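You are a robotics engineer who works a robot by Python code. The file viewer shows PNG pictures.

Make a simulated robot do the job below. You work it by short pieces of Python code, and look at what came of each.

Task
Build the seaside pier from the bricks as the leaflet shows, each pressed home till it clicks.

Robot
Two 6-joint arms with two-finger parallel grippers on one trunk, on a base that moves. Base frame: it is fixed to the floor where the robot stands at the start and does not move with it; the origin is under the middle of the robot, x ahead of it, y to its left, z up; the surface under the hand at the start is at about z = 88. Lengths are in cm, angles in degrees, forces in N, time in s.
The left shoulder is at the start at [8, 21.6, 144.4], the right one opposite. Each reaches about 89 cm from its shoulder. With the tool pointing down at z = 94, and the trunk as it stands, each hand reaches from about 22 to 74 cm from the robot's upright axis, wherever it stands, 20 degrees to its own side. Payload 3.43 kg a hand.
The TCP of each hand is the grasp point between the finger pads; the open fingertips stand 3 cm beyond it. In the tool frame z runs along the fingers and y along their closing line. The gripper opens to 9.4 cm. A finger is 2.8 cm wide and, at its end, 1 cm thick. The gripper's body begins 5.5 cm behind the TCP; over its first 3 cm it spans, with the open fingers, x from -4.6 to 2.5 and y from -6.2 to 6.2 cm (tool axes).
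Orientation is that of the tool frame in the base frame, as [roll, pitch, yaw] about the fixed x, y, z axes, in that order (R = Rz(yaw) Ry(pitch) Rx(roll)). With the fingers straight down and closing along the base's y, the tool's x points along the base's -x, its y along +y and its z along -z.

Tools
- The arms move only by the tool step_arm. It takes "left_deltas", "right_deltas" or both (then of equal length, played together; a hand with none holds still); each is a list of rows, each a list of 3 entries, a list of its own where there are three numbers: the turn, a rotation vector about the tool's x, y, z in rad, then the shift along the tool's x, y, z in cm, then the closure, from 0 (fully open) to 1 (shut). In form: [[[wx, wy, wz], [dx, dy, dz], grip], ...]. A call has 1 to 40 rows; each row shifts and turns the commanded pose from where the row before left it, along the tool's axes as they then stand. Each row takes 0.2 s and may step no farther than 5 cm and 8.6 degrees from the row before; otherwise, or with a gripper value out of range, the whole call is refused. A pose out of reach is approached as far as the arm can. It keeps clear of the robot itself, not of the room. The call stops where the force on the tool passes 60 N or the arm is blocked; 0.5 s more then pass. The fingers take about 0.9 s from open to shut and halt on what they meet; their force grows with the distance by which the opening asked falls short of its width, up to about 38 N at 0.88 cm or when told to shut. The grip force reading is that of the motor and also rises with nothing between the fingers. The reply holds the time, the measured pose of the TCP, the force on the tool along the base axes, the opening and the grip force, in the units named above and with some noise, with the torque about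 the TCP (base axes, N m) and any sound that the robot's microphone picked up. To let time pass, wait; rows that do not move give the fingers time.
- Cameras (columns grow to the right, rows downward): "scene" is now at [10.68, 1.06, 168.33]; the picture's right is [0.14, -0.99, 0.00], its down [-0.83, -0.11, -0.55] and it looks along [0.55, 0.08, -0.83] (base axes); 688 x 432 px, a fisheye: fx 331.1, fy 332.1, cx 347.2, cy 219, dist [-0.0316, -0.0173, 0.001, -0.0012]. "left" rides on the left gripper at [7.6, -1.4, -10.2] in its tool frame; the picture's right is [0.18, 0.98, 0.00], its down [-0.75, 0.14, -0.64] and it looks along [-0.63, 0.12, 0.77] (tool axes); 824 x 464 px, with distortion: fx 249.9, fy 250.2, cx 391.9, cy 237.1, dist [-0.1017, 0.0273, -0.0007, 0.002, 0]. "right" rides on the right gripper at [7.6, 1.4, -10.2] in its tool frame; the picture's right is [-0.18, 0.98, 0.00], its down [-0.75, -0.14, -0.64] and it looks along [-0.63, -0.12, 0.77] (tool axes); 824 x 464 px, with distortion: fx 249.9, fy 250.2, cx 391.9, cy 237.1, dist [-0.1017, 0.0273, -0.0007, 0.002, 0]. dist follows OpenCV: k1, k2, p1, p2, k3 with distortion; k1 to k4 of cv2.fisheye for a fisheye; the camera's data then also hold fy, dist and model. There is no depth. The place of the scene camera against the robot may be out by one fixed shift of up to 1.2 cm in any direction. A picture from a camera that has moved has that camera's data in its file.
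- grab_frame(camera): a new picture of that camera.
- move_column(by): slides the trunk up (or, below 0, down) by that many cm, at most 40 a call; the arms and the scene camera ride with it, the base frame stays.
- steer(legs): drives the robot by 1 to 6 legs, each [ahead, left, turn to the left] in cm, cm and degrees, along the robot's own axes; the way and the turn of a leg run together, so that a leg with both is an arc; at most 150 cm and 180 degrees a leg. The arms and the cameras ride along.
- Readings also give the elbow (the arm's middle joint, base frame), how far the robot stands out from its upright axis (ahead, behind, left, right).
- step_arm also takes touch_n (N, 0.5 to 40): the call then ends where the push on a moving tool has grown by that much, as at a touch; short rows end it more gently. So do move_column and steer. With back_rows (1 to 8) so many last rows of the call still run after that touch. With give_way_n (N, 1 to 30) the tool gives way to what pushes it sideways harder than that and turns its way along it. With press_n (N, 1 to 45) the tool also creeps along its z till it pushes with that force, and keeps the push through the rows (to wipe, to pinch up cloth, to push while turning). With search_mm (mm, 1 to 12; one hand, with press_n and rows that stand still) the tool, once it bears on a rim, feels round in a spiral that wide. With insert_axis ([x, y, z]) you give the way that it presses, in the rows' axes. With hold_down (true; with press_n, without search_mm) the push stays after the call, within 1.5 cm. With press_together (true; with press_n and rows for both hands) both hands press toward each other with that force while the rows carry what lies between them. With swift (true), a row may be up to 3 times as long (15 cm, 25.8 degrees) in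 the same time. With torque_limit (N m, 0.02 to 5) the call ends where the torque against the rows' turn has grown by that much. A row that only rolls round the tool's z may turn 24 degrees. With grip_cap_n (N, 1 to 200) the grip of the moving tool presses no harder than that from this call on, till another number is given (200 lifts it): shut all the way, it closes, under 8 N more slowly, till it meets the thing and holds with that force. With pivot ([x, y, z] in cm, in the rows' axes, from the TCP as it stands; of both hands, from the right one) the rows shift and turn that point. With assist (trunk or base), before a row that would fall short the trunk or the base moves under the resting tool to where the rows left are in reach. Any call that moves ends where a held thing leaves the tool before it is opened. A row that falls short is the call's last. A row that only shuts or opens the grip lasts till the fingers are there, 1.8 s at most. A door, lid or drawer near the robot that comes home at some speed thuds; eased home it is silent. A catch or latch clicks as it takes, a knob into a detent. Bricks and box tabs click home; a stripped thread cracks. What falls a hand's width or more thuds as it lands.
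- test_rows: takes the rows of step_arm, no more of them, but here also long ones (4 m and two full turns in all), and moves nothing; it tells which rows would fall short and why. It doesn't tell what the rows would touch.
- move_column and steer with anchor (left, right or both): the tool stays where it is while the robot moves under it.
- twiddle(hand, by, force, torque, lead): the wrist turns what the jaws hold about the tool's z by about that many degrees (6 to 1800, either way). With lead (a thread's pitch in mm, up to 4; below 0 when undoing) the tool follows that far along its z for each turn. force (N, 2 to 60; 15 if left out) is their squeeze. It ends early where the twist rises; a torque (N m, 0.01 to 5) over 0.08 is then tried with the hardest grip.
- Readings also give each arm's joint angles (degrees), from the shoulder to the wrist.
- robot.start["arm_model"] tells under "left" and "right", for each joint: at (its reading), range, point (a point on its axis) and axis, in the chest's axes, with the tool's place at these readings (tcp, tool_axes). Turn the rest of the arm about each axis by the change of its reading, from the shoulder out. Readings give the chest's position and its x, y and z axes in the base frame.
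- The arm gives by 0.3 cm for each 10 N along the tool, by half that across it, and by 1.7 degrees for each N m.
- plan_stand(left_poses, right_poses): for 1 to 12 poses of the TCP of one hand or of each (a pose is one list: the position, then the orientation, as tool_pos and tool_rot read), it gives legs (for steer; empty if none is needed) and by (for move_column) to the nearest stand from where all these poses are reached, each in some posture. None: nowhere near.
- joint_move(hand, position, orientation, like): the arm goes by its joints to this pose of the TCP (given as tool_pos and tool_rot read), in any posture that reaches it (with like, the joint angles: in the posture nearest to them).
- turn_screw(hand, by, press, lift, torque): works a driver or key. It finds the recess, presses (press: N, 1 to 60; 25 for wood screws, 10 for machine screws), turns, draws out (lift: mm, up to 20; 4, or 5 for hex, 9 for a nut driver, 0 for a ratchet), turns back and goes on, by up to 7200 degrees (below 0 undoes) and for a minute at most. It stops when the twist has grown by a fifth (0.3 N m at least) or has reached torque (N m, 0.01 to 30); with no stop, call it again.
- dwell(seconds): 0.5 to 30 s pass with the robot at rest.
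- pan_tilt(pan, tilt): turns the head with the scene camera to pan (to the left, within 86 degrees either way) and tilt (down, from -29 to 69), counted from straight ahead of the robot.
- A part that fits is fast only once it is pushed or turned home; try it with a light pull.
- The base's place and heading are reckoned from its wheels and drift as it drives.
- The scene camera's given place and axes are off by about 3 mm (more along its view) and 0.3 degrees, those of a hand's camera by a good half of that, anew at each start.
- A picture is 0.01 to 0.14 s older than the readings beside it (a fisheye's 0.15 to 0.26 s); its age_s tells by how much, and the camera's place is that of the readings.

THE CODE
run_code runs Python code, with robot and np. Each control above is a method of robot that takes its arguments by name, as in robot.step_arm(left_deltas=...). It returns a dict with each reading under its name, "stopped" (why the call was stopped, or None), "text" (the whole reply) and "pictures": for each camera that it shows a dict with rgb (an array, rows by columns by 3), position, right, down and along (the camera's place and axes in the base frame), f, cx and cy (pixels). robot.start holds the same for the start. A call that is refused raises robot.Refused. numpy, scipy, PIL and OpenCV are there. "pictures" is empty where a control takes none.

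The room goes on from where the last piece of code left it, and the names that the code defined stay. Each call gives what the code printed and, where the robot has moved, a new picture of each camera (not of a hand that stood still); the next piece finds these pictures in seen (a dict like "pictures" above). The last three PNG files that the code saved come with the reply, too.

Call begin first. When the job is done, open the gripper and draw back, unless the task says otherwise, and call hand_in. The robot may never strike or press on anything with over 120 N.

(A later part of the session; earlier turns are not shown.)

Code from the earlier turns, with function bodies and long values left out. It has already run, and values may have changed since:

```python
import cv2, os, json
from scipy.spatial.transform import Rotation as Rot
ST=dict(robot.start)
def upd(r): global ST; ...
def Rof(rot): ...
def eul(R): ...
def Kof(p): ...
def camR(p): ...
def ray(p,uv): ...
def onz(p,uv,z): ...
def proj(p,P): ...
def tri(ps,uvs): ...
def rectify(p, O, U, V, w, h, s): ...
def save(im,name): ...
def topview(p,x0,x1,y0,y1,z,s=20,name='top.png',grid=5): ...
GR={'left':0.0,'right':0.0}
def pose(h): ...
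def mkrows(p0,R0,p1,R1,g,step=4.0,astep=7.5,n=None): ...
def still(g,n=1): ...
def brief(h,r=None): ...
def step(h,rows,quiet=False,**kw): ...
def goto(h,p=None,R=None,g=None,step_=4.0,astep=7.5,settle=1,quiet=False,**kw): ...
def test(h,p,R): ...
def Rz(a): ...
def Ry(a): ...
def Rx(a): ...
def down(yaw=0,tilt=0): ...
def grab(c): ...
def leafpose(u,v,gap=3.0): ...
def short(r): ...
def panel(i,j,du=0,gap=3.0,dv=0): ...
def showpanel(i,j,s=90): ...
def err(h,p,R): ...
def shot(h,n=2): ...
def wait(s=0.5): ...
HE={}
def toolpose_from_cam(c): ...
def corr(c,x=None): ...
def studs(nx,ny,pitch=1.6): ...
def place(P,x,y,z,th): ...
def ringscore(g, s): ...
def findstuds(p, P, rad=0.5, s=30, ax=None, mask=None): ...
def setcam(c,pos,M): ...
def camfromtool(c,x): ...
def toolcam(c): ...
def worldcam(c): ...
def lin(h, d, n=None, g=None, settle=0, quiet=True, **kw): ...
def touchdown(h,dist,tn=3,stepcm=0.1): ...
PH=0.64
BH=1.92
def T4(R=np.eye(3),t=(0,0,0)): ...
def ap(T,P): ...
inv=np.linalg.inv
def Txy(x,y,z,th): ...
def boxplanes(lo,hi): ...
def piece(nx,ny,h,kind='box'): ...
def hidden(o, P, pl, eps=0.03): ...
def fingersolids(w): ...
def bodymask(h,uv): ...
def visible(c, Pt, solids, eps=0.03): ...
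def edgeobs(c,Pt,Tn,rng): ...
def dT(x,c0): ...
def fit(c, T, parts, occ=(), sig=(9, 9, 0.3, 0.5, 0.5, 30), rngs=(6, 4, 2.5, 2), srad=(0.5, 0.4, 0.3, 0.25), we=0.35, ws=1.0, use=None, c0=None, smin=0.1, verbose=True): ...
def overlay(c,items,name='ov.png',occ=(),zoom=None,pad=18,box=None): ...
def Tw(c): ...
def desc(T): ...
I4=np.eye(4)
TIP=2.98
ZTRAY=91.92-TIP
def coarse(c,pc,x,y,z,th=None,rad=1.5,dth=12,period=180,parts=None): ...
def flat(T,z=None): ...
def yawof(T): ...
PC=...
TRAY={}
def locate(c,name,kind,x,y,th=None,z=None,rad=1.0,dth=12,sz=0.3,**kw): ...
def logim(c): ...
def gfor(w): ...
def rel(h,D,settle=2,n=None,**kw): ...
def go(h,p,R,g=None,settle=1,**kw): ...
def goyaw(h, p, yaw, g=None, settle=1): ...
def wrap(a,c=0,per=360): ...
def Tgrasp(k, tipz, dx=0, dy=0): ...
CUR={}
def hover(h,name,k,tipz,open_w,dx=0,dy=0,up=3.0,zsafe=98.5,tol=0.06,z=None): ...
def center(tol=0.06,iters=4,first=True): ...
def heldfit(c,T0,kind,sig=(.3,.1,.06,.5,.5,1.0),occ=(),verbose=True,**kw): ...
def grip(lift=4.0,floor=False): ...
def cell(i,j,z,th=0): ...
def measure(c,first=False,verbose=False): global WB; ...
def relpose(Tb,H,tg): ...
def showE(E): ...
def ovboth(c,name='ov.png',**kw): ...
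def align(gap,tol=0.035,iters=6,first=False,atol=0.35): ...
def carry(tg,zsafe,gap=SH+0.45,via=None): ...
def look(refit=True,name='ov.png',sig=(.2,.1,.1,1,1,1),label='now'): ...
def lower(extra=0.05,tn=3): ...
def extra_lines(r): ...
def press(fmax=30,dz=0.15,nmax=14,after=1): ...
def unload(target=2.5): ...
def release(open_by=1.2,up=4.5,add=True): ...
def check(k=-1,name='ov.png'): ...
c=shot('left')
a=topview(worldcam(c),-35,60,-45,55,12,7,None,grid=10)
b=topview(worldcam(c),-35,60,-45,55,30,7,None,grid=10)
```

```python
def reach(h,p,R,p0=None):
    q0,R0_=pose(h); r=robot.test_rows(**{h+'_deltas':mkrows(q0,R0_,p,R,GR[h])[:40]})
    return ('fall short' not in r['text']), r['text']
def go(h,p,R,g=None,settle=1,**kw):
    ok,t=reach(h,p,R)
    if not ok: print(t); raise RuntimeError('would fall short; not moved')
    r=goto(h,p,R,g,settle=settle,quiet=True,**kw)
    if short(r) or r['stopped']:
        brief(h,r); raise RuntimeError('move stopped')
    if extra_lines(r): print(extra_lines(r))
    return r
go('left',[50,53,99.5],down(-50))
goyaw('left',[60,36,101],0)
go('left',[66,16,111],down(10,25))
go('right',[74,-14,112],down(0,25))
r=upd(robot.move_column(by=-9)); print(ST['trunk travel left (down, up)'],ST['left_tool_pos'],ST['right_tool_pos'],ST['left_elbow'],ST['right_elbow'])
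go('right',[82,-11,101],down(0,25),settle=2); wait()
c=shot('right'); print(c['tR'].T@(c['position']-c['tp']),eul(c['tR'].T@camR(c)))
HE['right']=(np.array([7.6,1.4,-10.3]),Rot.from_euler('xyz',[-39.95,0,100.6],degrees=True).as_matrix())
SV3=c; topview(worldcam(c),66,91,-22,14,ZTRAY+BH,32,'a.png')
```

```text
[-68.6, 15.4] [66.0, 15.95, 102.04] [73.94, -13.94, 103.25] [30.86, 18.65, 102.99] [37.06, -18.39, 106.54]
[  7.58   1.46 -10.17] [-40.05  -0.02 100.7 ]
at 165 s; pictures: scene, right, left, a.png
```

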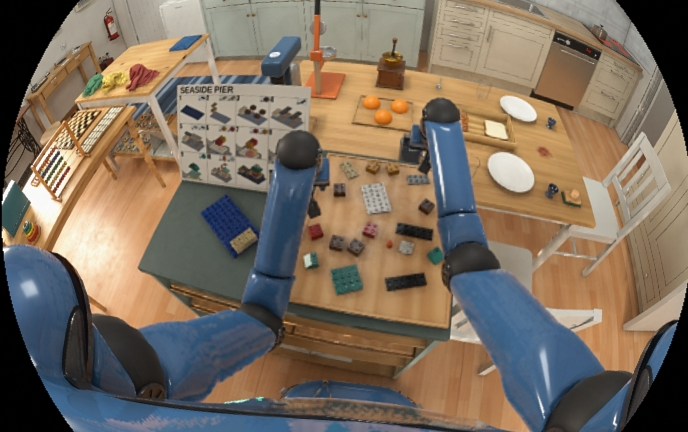

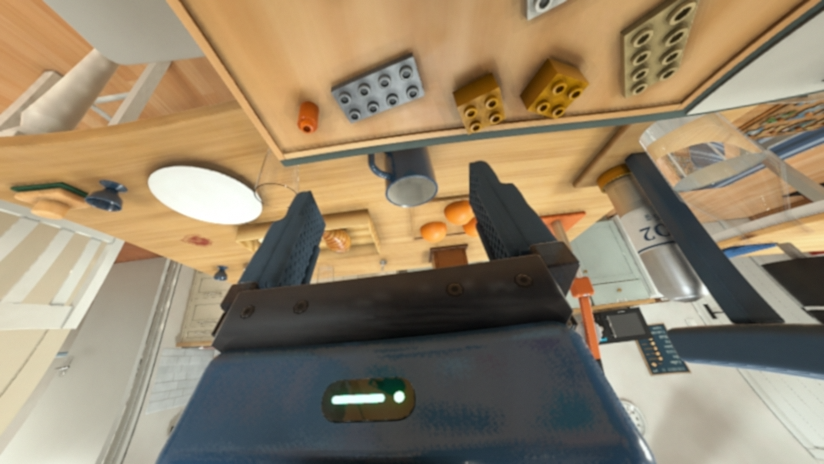

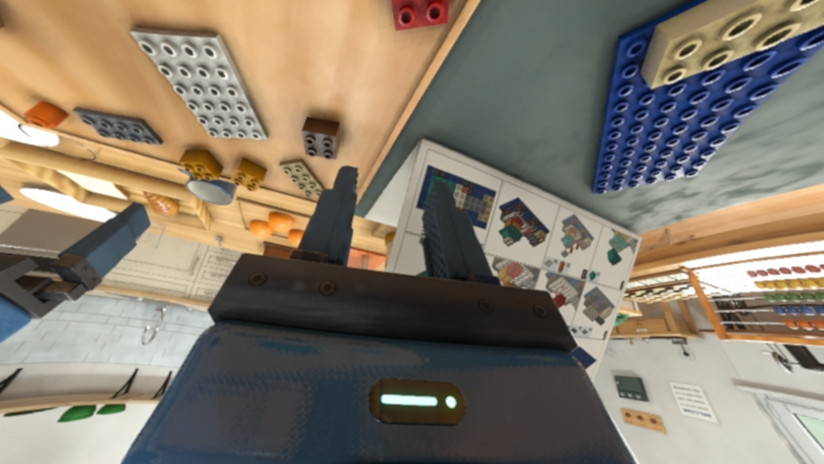

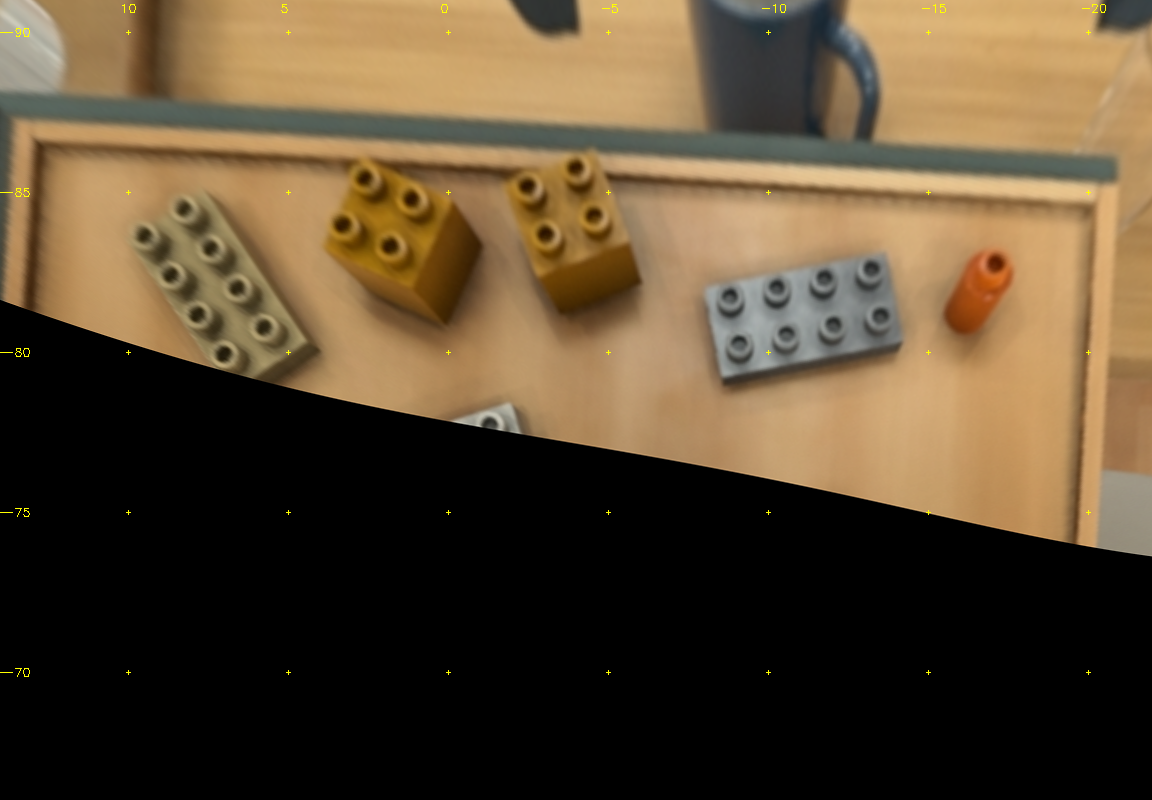

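```python
for a in [('tanP','p24',82.9,9.2,32),('yellow1','b22',83.8,1.9,-26),('yellow2','b22',84.3,-3.9,20),('grey','p24',81.8,-11.2,101),('orange2','round',82.2,-16.7,0)]:
    try: locate(SV3,*a,verbose=False)
    except Exception as e: print(a,e)
go('right',[74,-18,103],down(0,25))
def Tgrasp(k,tipz,dx=0,dy=0,tilt=0):
    R=down(k,tilt); tip=np.array([dx,dy,tipz+1.4*np.sin(np.radians(tilt))])
    return T4(R,tip-TIP*R[:,2])
def hovertilt(h,name,k,tipz,open_w,tilt,dx=0,dy=0,up=3.0,zsafe=100,tol=0.08):
    kind,W=TRAY[name]; W=flat(W,ZTRAY); G=Tgrasp(k,tipz,dx,dy,tilt); Tt=W@G
    print('grasp at',Tt[:3,3],reach(h,Tt[:3,3],Tt[:3,:3])[1])
    go(h,[*Tt[:2,3],zsafe],Tt[:3,:3],gfor(open_w),settle=0)
    go(h,Tt[:3,3]+[0,0,up],Tt[:3,:3],settle=3)
    CUR.update(h=h,name=name,kind=kind,G=G,up=up,z=ZTRAY)
    return center(tol)
T=hovertilt('left','tanP',0,0.1,4.6,22,dx=0.6,up=2.5)
```

```text
tanP xyz [83.03  8.86 88.64] rpy [ 0.05  0.04 34.  ] score 0.59 0.45
yellow1 xyz [84.31  2.16 88.57] rpy [  0.02  -0.01 -24.28] score 0.60 0.55
yellow2 xyz [84.6  -3.57 88.64] rpy [-0.06  0.03 20.92] score 0.60 0.52
grey xyz [ 82.18 -11.28  88.72] rpy [  0.08  -0.05 100.86] score 0.44 0.55
orange2 xyz [ 82.68 -17.07  88.62] rpy [-0.02 -0.02 -6.  ] score 0.60 0.55
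grasp at [82.6   8.57 92.33] every row is in reach
tanP xyz [82.76  8.94 88.84] rpy [ 0.01  0.18 34.16] score 0.53 0.45
  center err [ 0.1   0.21 -0.04] [-0.15  0.08 -0.33]
  center err [ 0.01 -0.02 -0.03] [ 0.05 -0.03  0.16]
at 171 s; pictures: scene, right, left, ov.png
```

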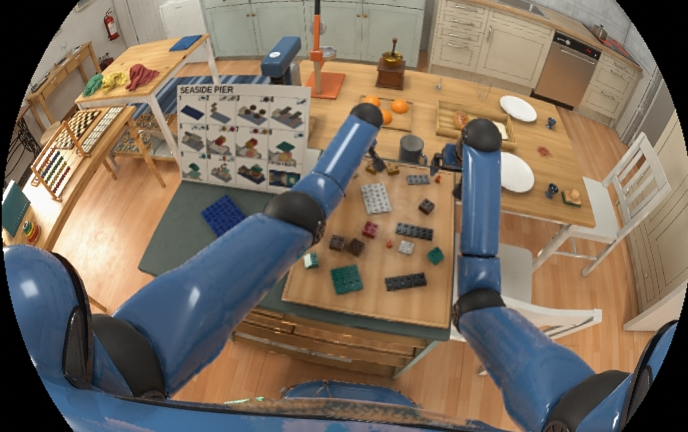

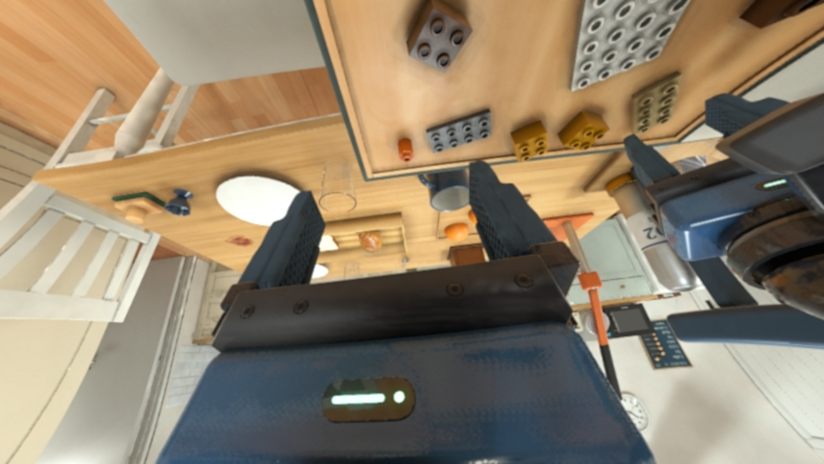

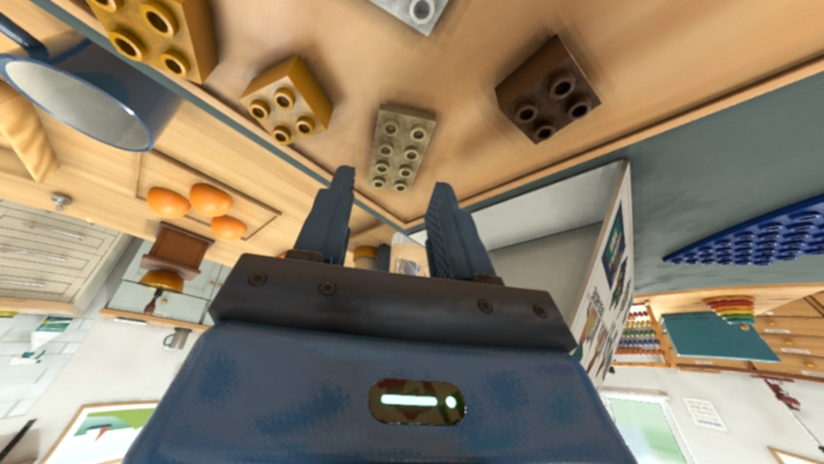

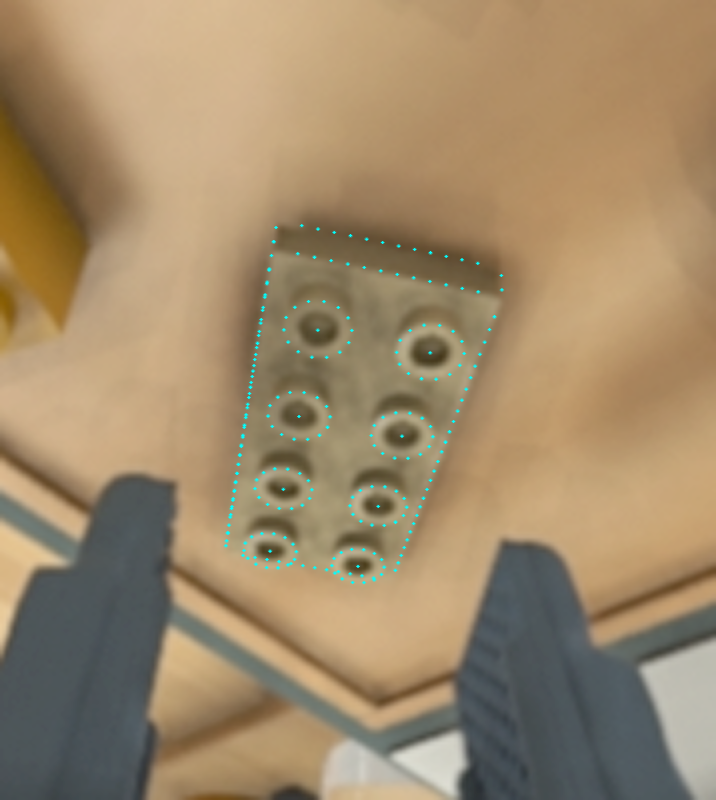

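```python
def griptilt(lift=4.5,floor=False):
    h,name,kind,G,up,z=[CUR[q] for q in('h','name','kind','G','up','z')]
    D=CUR['T']@G; R=pose(h)[1]; d=R@D[:3,3]
    if floor:
        r=lin(h,d+[0,0,0.5],n=7,touch_n=4)
        if r['stopped']: brief(h,r); raise RuntimeError('touched early')
        r=lin(h,[0,0,-1.0],n=16,touch_n=2.5); print('  floor at',ST[h+'_tool_pos'],r['stopped'] is not None)
        lin(h,[0,0,0.09],n=1,settle=1)
    else:
        r=lin(h,d,n=8,touch_n=4,settle=2)
        if r['stopped']: brief(h,r); raise RuntimeError('touched early')
    c=shot(h); T=heldfit(c,inv(G),kind,sig=(.3,.3,.2,.5,.5,3)); print('  before shut',desc(T)); CUR['zg']=ST[h+'_tool_pos'][2]
    r=step(h,still(1.0,1),quiet=True); step(h,still(1.0,2),quiet=True); brief(h,r); print('  meanF',ST[h+'_mean force'])
    lin(h,[0,0,lift],n=4,settle=2); wait()
    c=shot(h); H=heldfit(c,T,kind,sig=(.3,.2,.2,1,2,3)); CUR.update(H=H,c=c); print('  held',desc(H),'w',ST[h+'_width'],'world',desc(Tw(c)@H))
    overlay(c,[(H,[(I4,PC[kind])],(0,255,255))],'held.png',pad=30,zoom=5)
griptilt(floor=True)
```

```text
floor at [82.48, 8.73, 92.12] True
   fit dx [ 0.02  0.03  0.04 -0.08  0.   -0.2 ] studs 8 (0.14 px) edges 113 (0.21 px)
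  before shut xyz [0.75 0.03 3.31] rpy [ 179.84  -22.   -179.79]
left t 178.5 pos [82.42, 8.85, 92.3] rot [-180.0, 21.9, -145.7] F [-0.1, 0.7, 1.6] T [-0.05, 0.01, -0.05] w 3.05 gf 38.6 | stop: None
   >> left joints allow a turn about the tool's z of: [220.0, -110.0]
  meanF [-0.02, -0.06, 0.68]
   fit dx [ 0.03 -0.03 -0.18 -0.05 -0.53  0.01] studs 8 (0.20 px) edges 65 (0.46 px)
  held xyz [ 0.79 -0.    3.49] rpy [ 179.79  -21.47 -179.8 ] w 3.05 world xyz [82.94  8.97 93.21] rpy [-0.04 -0.43 34.15]
at 180 s; pictures: scene, left, held.png
```

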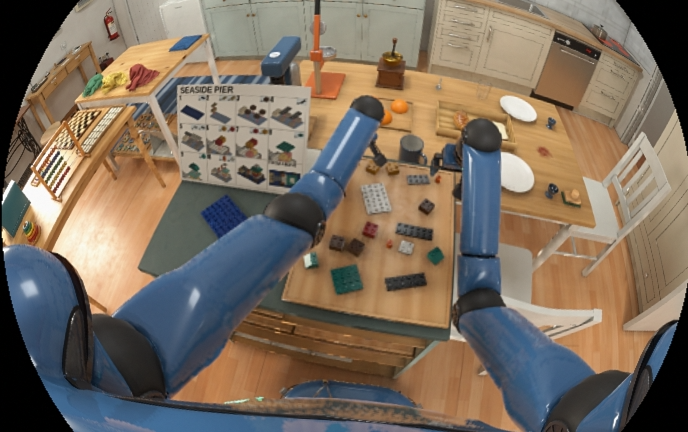

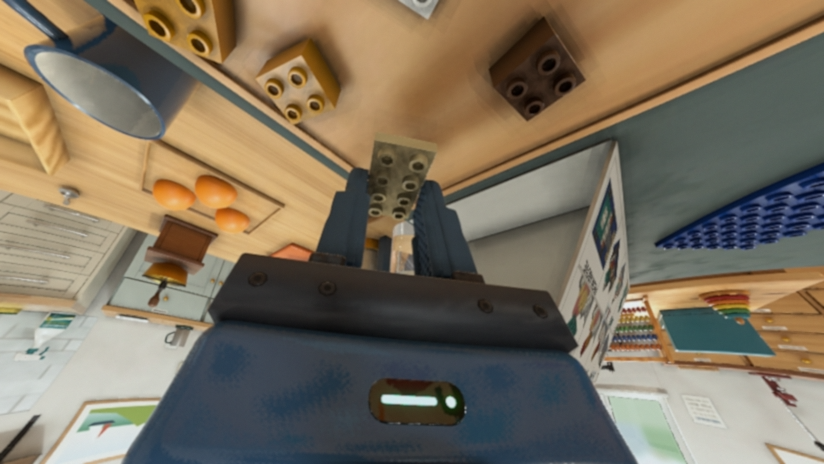

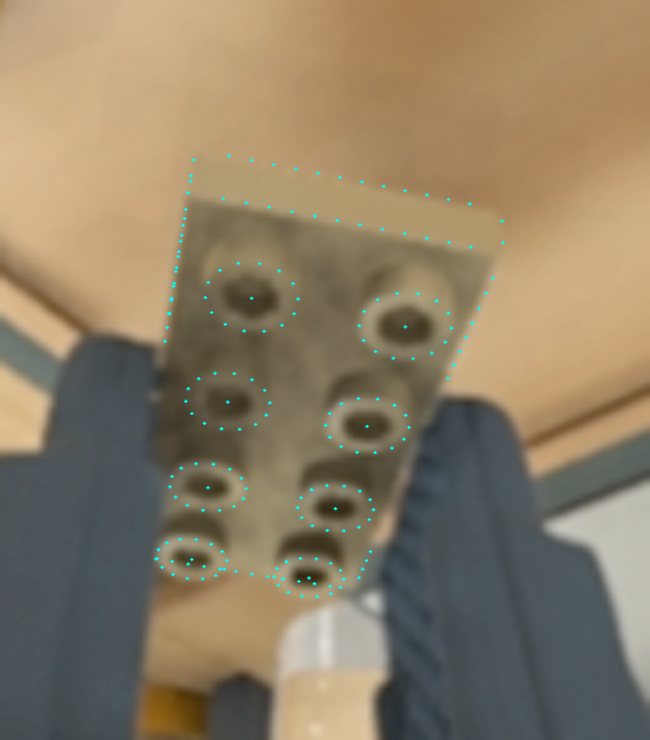

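```python
def setdown(x,y,yaw,zsafe=None,open_by=1.3,z=None):
    h,name,kind=CUR['h'],CUR['name'],CUR['kind']; z=ZTRAY if z is None else z
    Tt=Txy(x,y,z,yaw)@inv(CUR['H']); zs=zsafe or max(pose(h)[0][2],Tt[2,3]+4.2)
    go(h,[*Tt[:2,3],zs],Tt[:3,:3],settle=1)
    r=go(h,Tt[:3,3]+[0,0,0.9],Tt[:3,:3],settle=1,step_=0.6,touch_n=4)
    r=lin(h,[0,0,-1.5],n=22,touch_n=2.5); print('  down at',ST[h+'_tool_pos'],'expected %.2f'%Tt[2,3],r['stopped'] is not None,extra_lines(r)[1:])
    assert r['stopped']
    r=step(h,still(gfor(ST[h+'_width']+0.15+open_by),1),quiet=True); step(h,still(GR[h],2),quiet=True)
    lin(h,[0,0,1.0],n=3); lin(h,[0,0,3.0],n=2,settle=2); wait(); CUR['H']=None
    c=shot(h); T=locate(c,name,kind,x,y,yaw,z=z,rad=0.8,dth=8 if kind!='round' else 0,verbose=False); overlay(c,[(T,[(I4,PC[kind])],(0,255,255))],'ov.png',pad=55,zoom=4)
setdown(66,8.8,20,zsafe=97.5)
```

```text
down at [65.69, 8.79, 92.48] expected 92.48 True []
tanP xyz [66.13  8.84 88.75] rpy [-0.04  0.09 20.07] score 0.58 0.43
at 193 s; pictures: scene, left, ov.png
```

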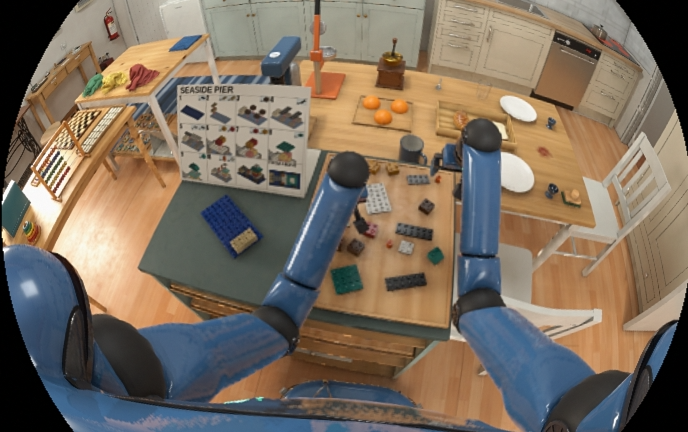

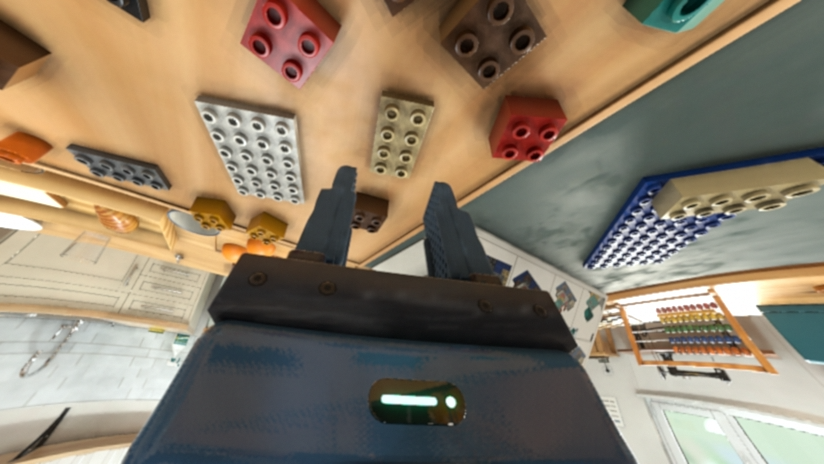

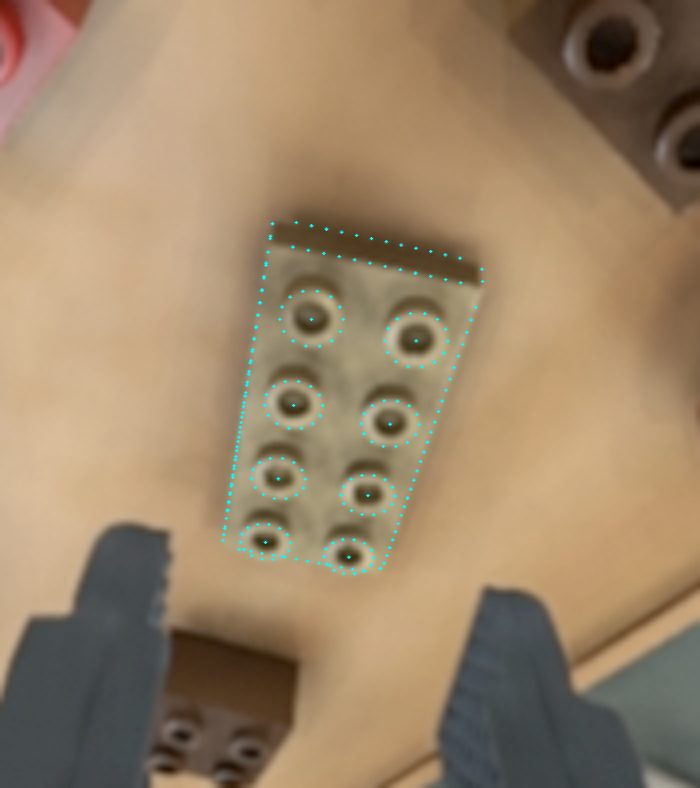

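```python
r=upd(robot.move_column(by=9)); print(ST['trunk travel left (down, up)'],ST['left_tool_pos'],ST['left_tool_rot'])
go('left',[66,8.8,98],down(20))
hover('left','tanP',0,0.1,4.5,up=2.5)
H=grip(floor=True)
```

```text
[-77.9, 6.1] [65.45, 8.52, 105.26] [180.0, 21.3, -159.9]
tanP xyz [66.    8.73 88.84] rpy [ 0.01  0.07 20.08] score 0.47 0.49
  center err [0.07 0.05 0.11] [-0.11 -0.33 -0.08]
  center err [-0.   -0.07 -0.  ] [-0.18  0.13 -0.03]
  center err [-0.01  0.04  0.01] [-0.2   0.11 -0.01]
  floor at [65.91, 8.8, 92.02] True
   fit dx [ 0.07 -0.05 -0.    0.    0.11  0.05] studs 8 (0.06 px) edges 116 (0.17 px)
  before shut xyz [-0.07 -0.05  3.08] rpy [-180.     -0.11  179.95]
left t 205.9 pos [66.08, 8.87, 92.01] rot [179.7, 0.0, -159.8] F [0.0, 0.0, 1.4] T [-0.01, -0.01, 0.02] w 3.08 gf 37.9 | stop: None
   >> left joints allow a turn about the tool's z of: [200.0, -130.0]
  meanF [-0.12, 0.42, 1.47]
   fit dx [ 0.03 -0.01 -0.05 -0.08 -0.03  0.46] studs 8 (0.18 px) edges 57 (0.44 px)
  held xyz [-0.1  -0.01  3.18] rpy [179.92   0.02 179.54] w 3.08 gf 38.4 z prior 3.13
at 208 s; pictures: scene, right, left, ov.png, held.png
```

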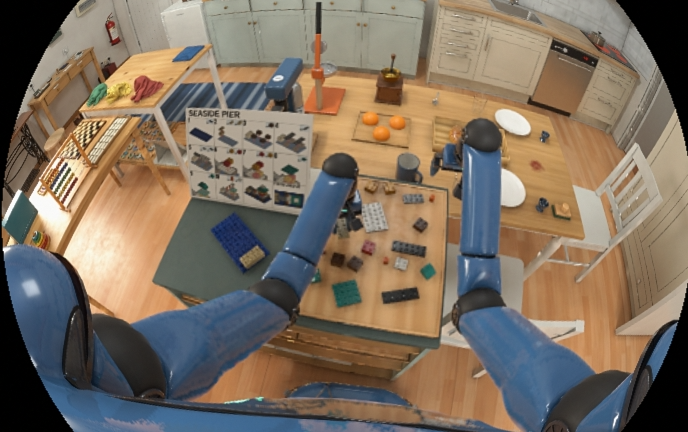

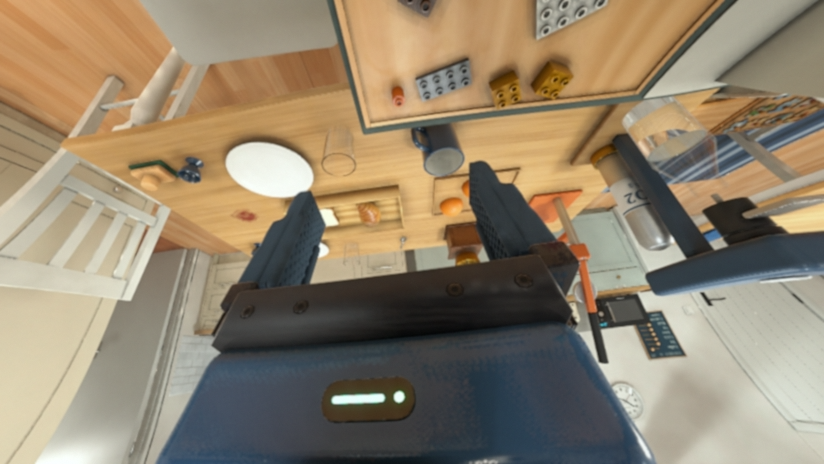

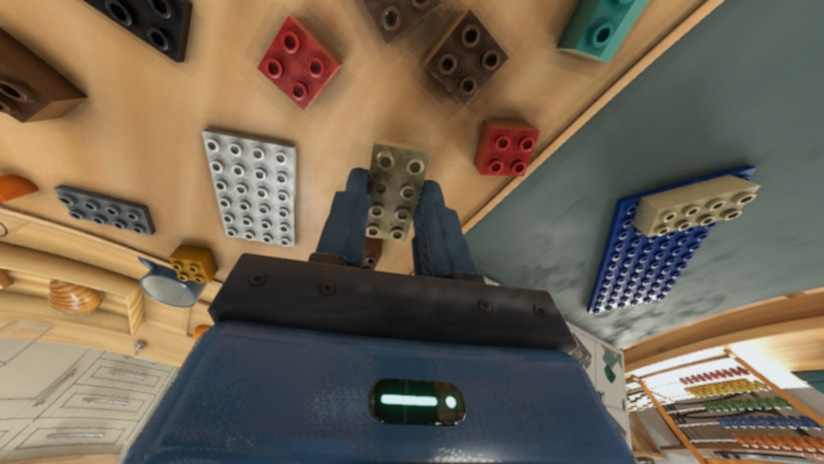

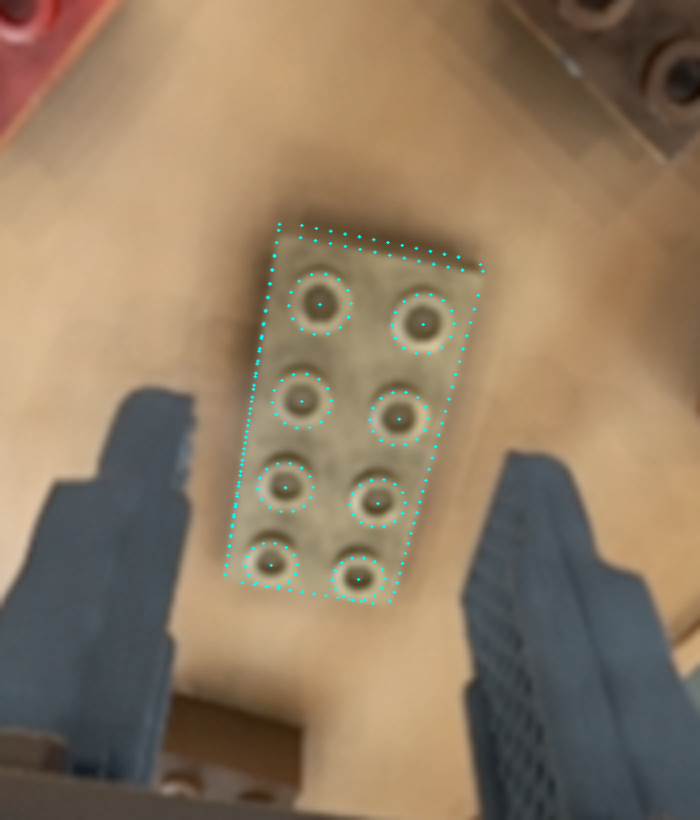

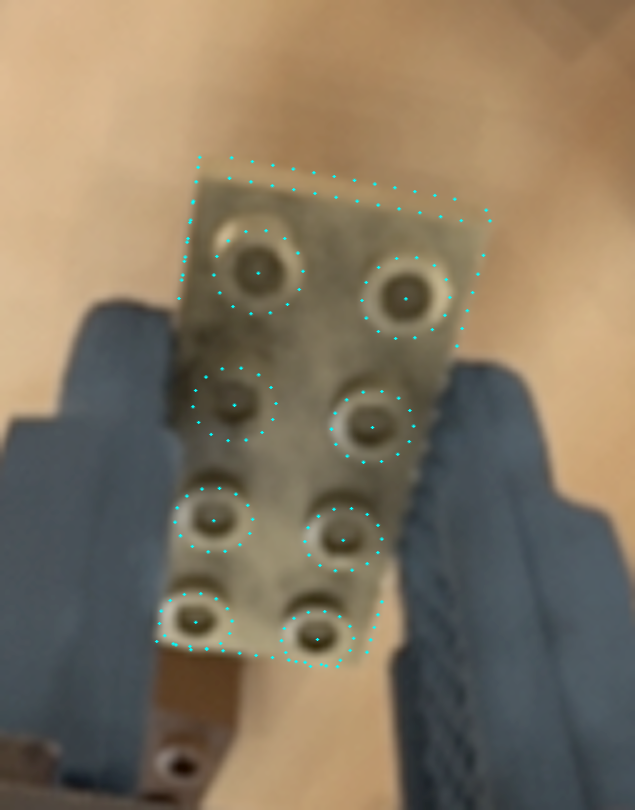

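```python
E=carry(cell(0.5,2.5,PH+BH,-90),98.5)
E=lower()
```

```text
held xyz [-0.1  -0.02  3.17] rpy [179.84   0.19 179.69]
  plate xyz [60.43 38.72 87.86] rpy [-0.05  0.06 51.43] moved [-0.04  0.05] studs 51 0.13 edges 337 0.47
  align dx 0.031 dy -0.009 dz 0.890  rot [-0.16 -0.14  0.32] | studs 50 0.11 edges 312 0.53
left t 213.9 pos [55.47, 32.5, 94.63] rot [-180.0, -0.2, 141.4] F [0.7, 0.8, 0.5] T [-0.01, 0.01, -0.01] w 3.08 gf 37.9 | stop: None
left t 217.2 pos [55.39, 32.53, 94.1] rot [-180.0, -0.1, 141.4] F [0.3, 0.0, 1.6] T [-0.02, 0.04, -0.02] w 3.08 gf 38.1 | stop: stopped in row 14 (left hand): the force on the tool changed by as much as was asked; the commanded pose now lies on the row's line, as far along as the tool got
   >> left joints allow a turn about the tool's z of: [110.0, -220.0]
   >> stopped in row 14 (left hand): the force on the tool changed by as much as was asked; the commanded pose now lies on the row's line, as far along as the tool got
  touch dx 0.038 dy -0.027 dz 0.336  rot [-0.32 -0.31 -0.25] | held xyz [-0.1  -0.02  3.18] rpy [179.7    0.36 179.78] | studs 50 0.13 F [-0.26, -0.56, 1.08]
at 218 s; pictures: scene, left, ov.png
```

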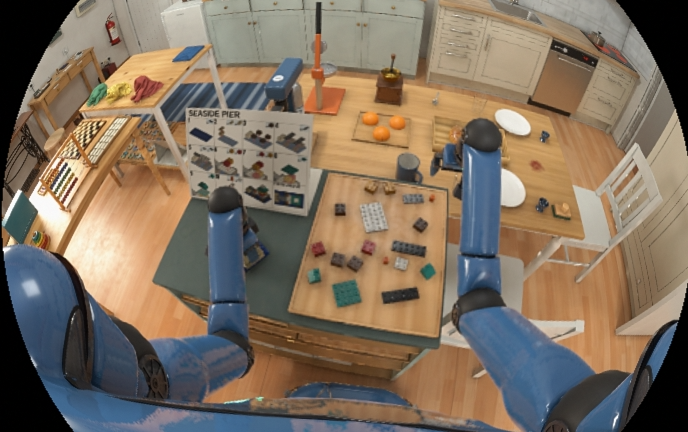

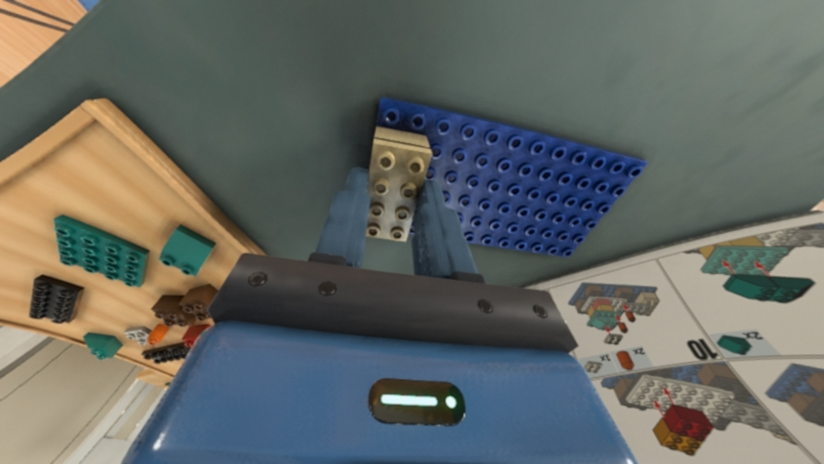

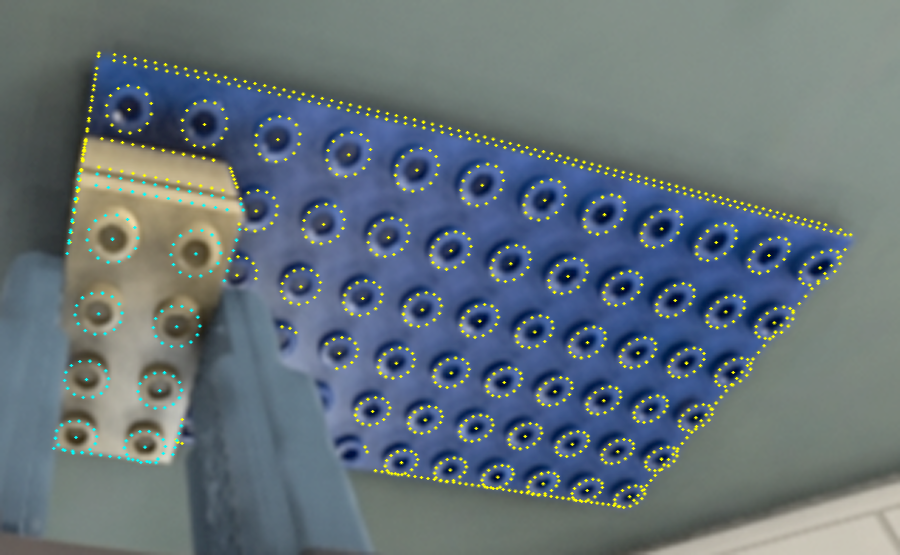

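```python
n=press(fmax=33,dz=0.18,nmax=14); E=look()
```

```text
z 93.99 F [-0.67, -0.14, 2.46] T [-0.03, 0.02, -0.01] w 3.08 
   z 93.97 F [-1.12, 0.06, 6.68] T [0.01, 0.01, 0.02] w 3.08 
   z 93.95 F [-1.62, 0.43, 11.02] T [0.03, 0.01, -0.04] w 3.08 
   z 93.93 F [-1.99, 0.62, 14.16] T [0.0, 0.08, -0.02] w 3.08 
   z 93.93 F [-0.65, 0.75, 17.36] T [0.01, 0.03, -0.02] w 3.08 
   z 93.90 F [-2.85, 0.71, 20.68] T [-0.02, 0.06, 0.0] w 3.08 
   z 93.71 F [-1.48, 0.8, 19.53] T [-0.01, 0.03, -0.03] w 3.08 ['heard: click']
   z 93.71 F [-0.96, 1.17, 22.9] T [0.01, 0.08, 0.03] w 3.08 
  now dx 0.006 dy -0.025 dz 0.018  rot [-0.33 -0.48 -0.27] | held xyz [-0.07 -0.03  3.14] rpy [179.32   0.34 179.81] | studs 50 0.12 F [-0.96, 1.17, 22.9]
at 223 s; pictures: scene, left, ov.png
```

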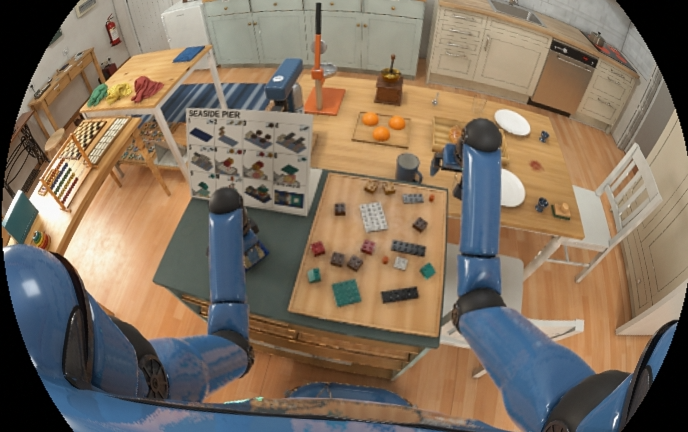

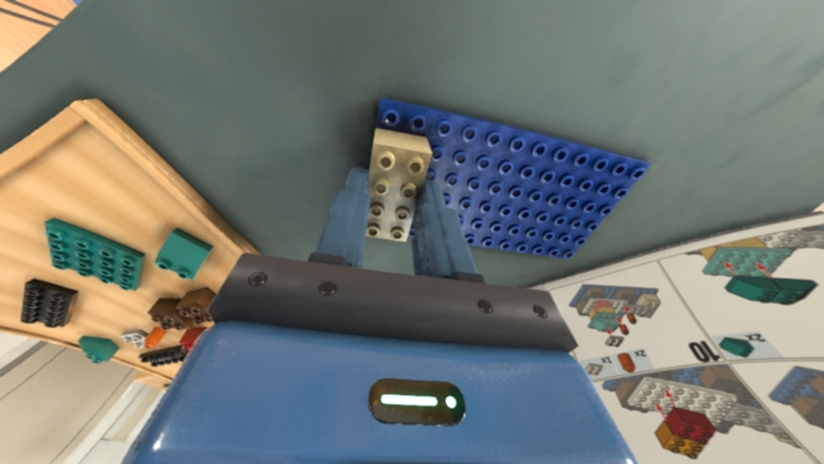

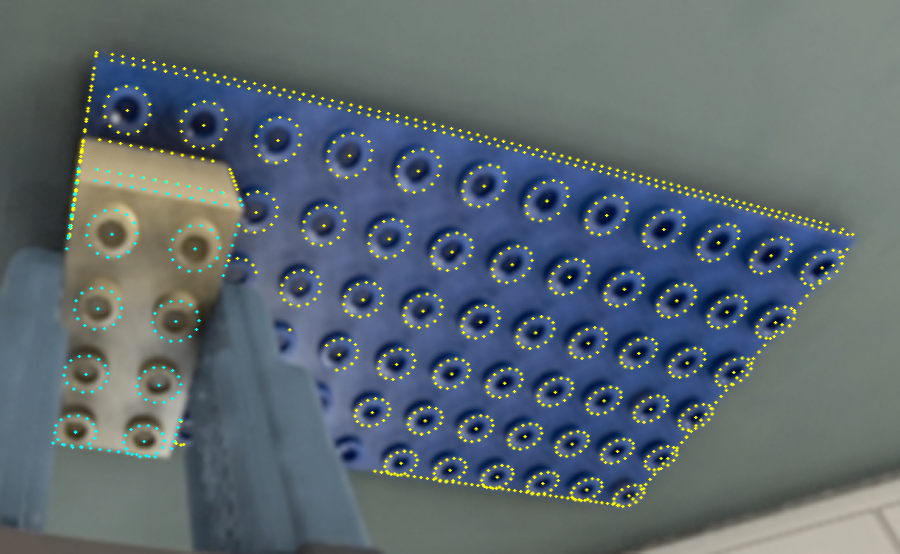

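```python
release(up=4.2)
hover('left','brown2',-90,0.75,4.4,zsafe=98)
H=grip()
```

```text
unloaded [0.52, -0.33, 3.8] [55.41, 32.6, 93.71]
  opened 4.49 [0.03, 0.37, -0.39] [] []
[] []
  check dx -0.010 dy -0.009 dz 0.012  rot [-0.06  0.32 -0.12] studs 8 | plate xyz [60.35 38.78 87.96] rpy [ 0.04  0.15 51.91]
brown2 xyz [57.94  8.69 88.77] rpy [-0.14 -0.11 -7.97] score 0.48 0.54
  center err [-0.29  0.05  0.25] [-0.21  0.06  0.47]
  center err [-0.01 -0.06 -0.01] [-0.12  0.04  0.3 ]
  center err [ 0.05  0.03 -0.07] [ 0.3  -0.24 -0.28]
   fit dx [ 0.03 -0.09  0.01 -0.49 -0.14 -0.02] studs 4 (0.31 px) edges 82 (0.31 px)
  before shut xyz [-0.11  0.03  3.72] rpy [179.51   0.14  90.02]
left t 239.7 pos [58.0, 8.88, 92.5] rot [179.7, -0.1, 82.0] F [1.2, 0.7, 0.8] T [0.02, -0.03, -0.01] w 3.03 gf 38.2 | stop: None
   >> left joints allow a turn about the tool's z of: [90.0, -250.0]
  meanF [-0.74, 0.11, 0.52]
   fit dx [-0.03  0.11 -0.01 -0.64 -0.03  0.07] studs 4 (0.42 px) edges 36 (1.03 px)
  held xyz [-0.03 -0.03  3.54] rpy [179.36   0.03  89.93] w 3.03 gf 37.7 z prior 3.53
at 242 s; pictures: scene, left, ov.png, held.png
```

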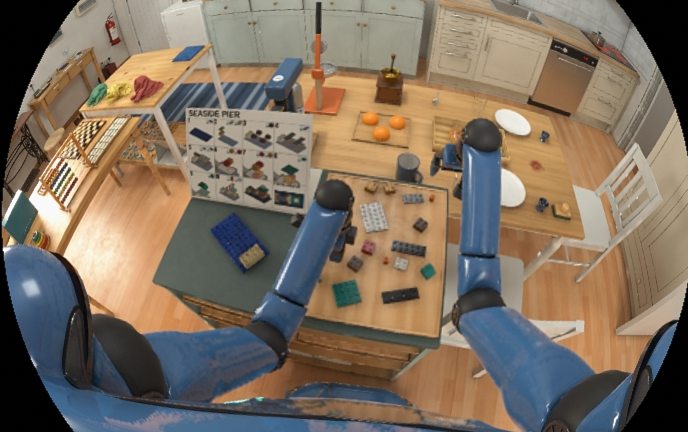

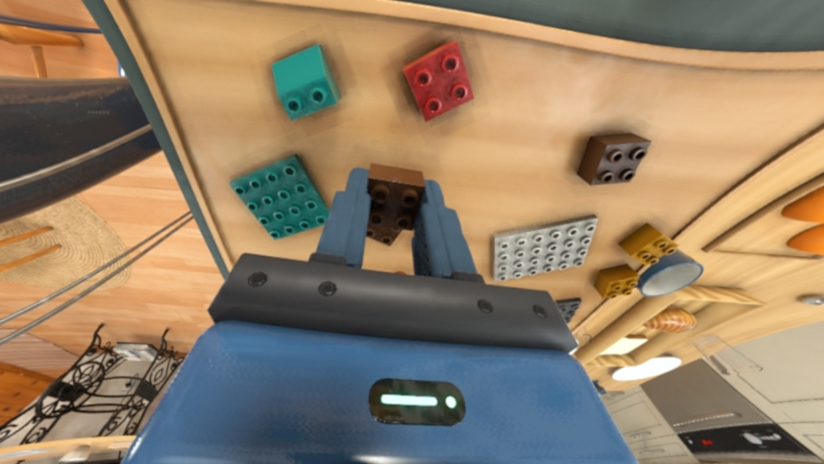

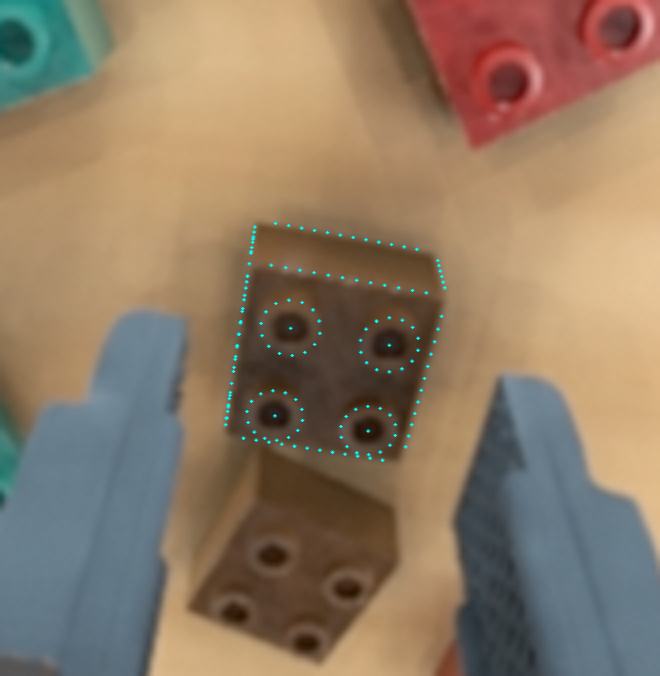

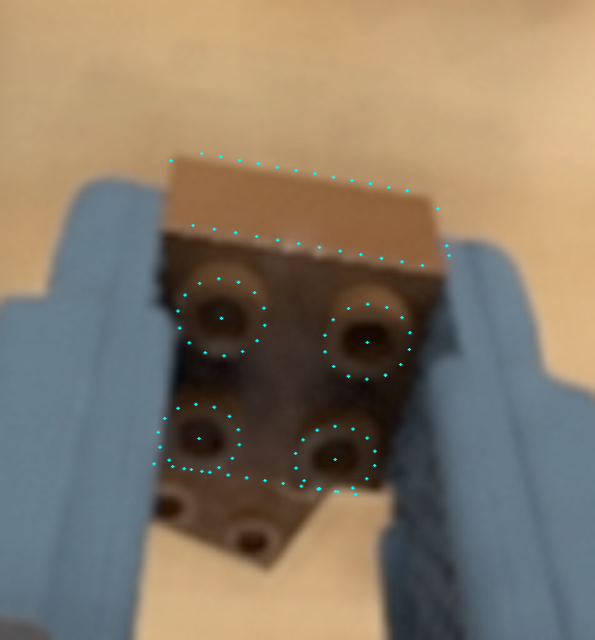

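```python
c=CUR['c']
for sig in [(.3,.3,.3,.3,.3,1),(.3,.3,.3,3,3,1)]:
    for kw in ({},dict(ws=0),dict(we=0)):
        T=heldfit(c,CUR['H'],'b22',sig=sig,**kw); print(sig,kw,desc(T))
T=heldfit(c,CUR['H'],'b22',sig=(.3,.3,.3,3,3,1)); overlay(c,[(T,[(I4,PC['b22'])],(0,255,255))],'held.png',pad=20,zoom=8);
```

```text
fit dx [-0.    0.02  0.03 -0.23 -0.01 -0.04] studs 4 (0.34 px) edges 39 (0.99 px)
(0.3, 0.3, 0.3, 0.3, 0.3, 1) {} xyz [-0.01 -0.03  3.51] rpy [179.13   0.04  89.97]
   fit dx [ 0.   -0.07  0.02  0.1   0.01  0.29] studs 0 (-1.00 px) edges 29 (0.32 px)
(0.3, 0.3, 0.3, 0.3, 0.3, 1) {'ws': 0} xyz [-0.09 -0.03  3.52] rpy [179.47   0.01  89.64]
   fit dx [-0.02  0.11  0.16 -0.11 -0.01  0.01] studs 4 (0.25 px) edges 0 (-1.00 px)
(0.3, 0.3, 0.3, 0.3, 0.3, 1) {'we': 0} xyz [ 0.09 -0.05  3.38] rpy [179.25   0.04  89.92]
   fit dx [-0.    0.03  0.03 -2.54  0.05  0.  ] studs 4 (0.16 px) edges 24 (0.20 px)
(0.3, 0.3, 0.3, 3, 3, 1) {} xyz [-0.1  -0.03  3.51] rpy [176.83  -0.03  89.93]
   fit dx [-0.   -0.11 -0.05  1.19  1.03  0.18] studs 0 (-1.00 px) edges 29 (0.06 px)
(0.3, 0.3, 0.3, 3, 3, 1) {'ws': 0} xyz [-0.09 -0.07  3.59] rpy [-179.45   -1.     89.75]
   fit dx [-0.01  0.05  0.06 -2.38 -0.17  0.01] studs 4 (0.17 px) edges 0 (-1.00 px)
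(0.3, 0.3, 0.3, 3, 3, 1) {'we': 0} xyz [-0.08 -0.03  3.48] rpy [176.98   0.2   89.91]
   fit dx [-0.    0.03  0.03 -2.54  0.05  0.  ] studs 4 (0.16 px) edges 24 (0.20 px)
at 242 s; pictures: held.png
```

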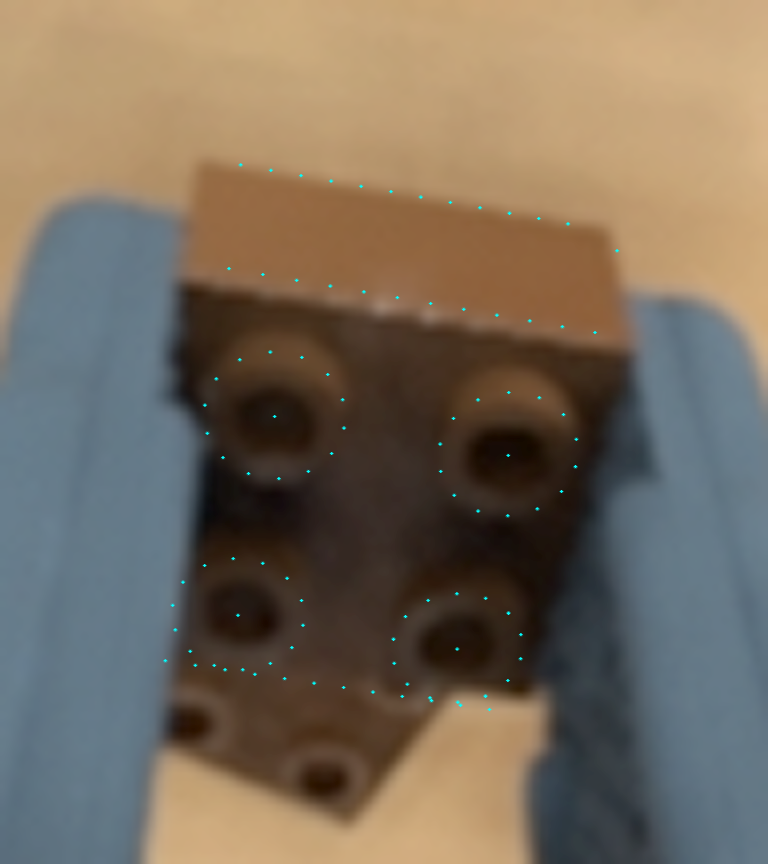

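```python
def heldfit(c,T0,kind,sig=(.3,.1,.1,.4,.4,1.0),occ=(),verbose=True,we=0.7,ws=0.4):
    return fit(c,T0,[(I4,PC[kind])],sig=sig if kind!='round' else (*sig[:5],.01),rngs=(4,3,2,2),srad=(.4,.3,.25,.25),occ=occ,verbose=verbose,we=we,ws=ws)[0]
def tgt(i,j,z,toolyaw):
    # piece turn on the plate such that the tool has this yaw relative to the plate
    R=down(toolyaw)@CUR['H'][:3,:3]; th=round(np.degrees(np.arctan2(R[1,0],R[0,0]))/90)*90
    return cell(i,j,z,th)
T0=inv(Tgrasp(-90,0.62)); T0[0,3]=-0.1
CUR['H']=heldfit(c,T0,'b22'); print(desc(CUR['H']))
E=carry(tgt(4.5,0.5,PH,-90),99)
E=lower()
```

```text
fit dx [-0.01 -0.03 -0.04  0.34  0.07  0.68] studs 4 (1.44 px) edges 30 (0.13 px)
xyz [-0.12 -0.01  3.64] rpy [-179.66   -0.07   89.32]
  held xyz [-0.13 -0.01  3.67] rpy [-179.75   -0.06   89.24]
  plate xyz [60.41 38.74 88.09] rpy [-0.04  0.11 51.85] moved [ 0.06 -0.04] studs 66 0.14 edges 484 0.21
  align dx 0.030 dy 0.024 dz 1.001  rot [-0.53 -0.01 -0.1 ] | studs 59 0.15 edges 443 0.25
left t 248.3 pos [61.88, 35.67, 93.23] rot [-179.9, 0.6, 141.0] F [-0.1, -0.9, 0.1] T [0.01, -0.01, -0.01] w 3.03 gf 37.3 | stop: None
left t 251.8 pos [61.92, 35.57, 92.54] rot [-179.9, 0.6, 141.0] F [-0.3, -0.1, 1.4] T [0.0, 0.0, 0.03] w 3.03 gf 37.9 | stop: stopped in row 15 (left hand): the force on the tool changed by as much as was asked; the commanded pose now lies on the row's line, as far along as the tool got
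   >> left joints allow a turn about the tool's z of: [110.0, -220.0]
   >> stopped in row 15 (left hand): the force on the tool changed by as much as was asked; the commanded pose now lies on the row's line, as far along as the tool got
  touch dx 0.042 dy 0.042 dz 0.347  rot [-0.07 -0.06 -0.13] | held xyz [-0.09 -0.01  3.66] rpy [-179.32   -0.     89.28] | studs 59 0.14 F [-0.46, -0.2, 1.29]
at 252 s; pictures: scene, left, ov.png
```

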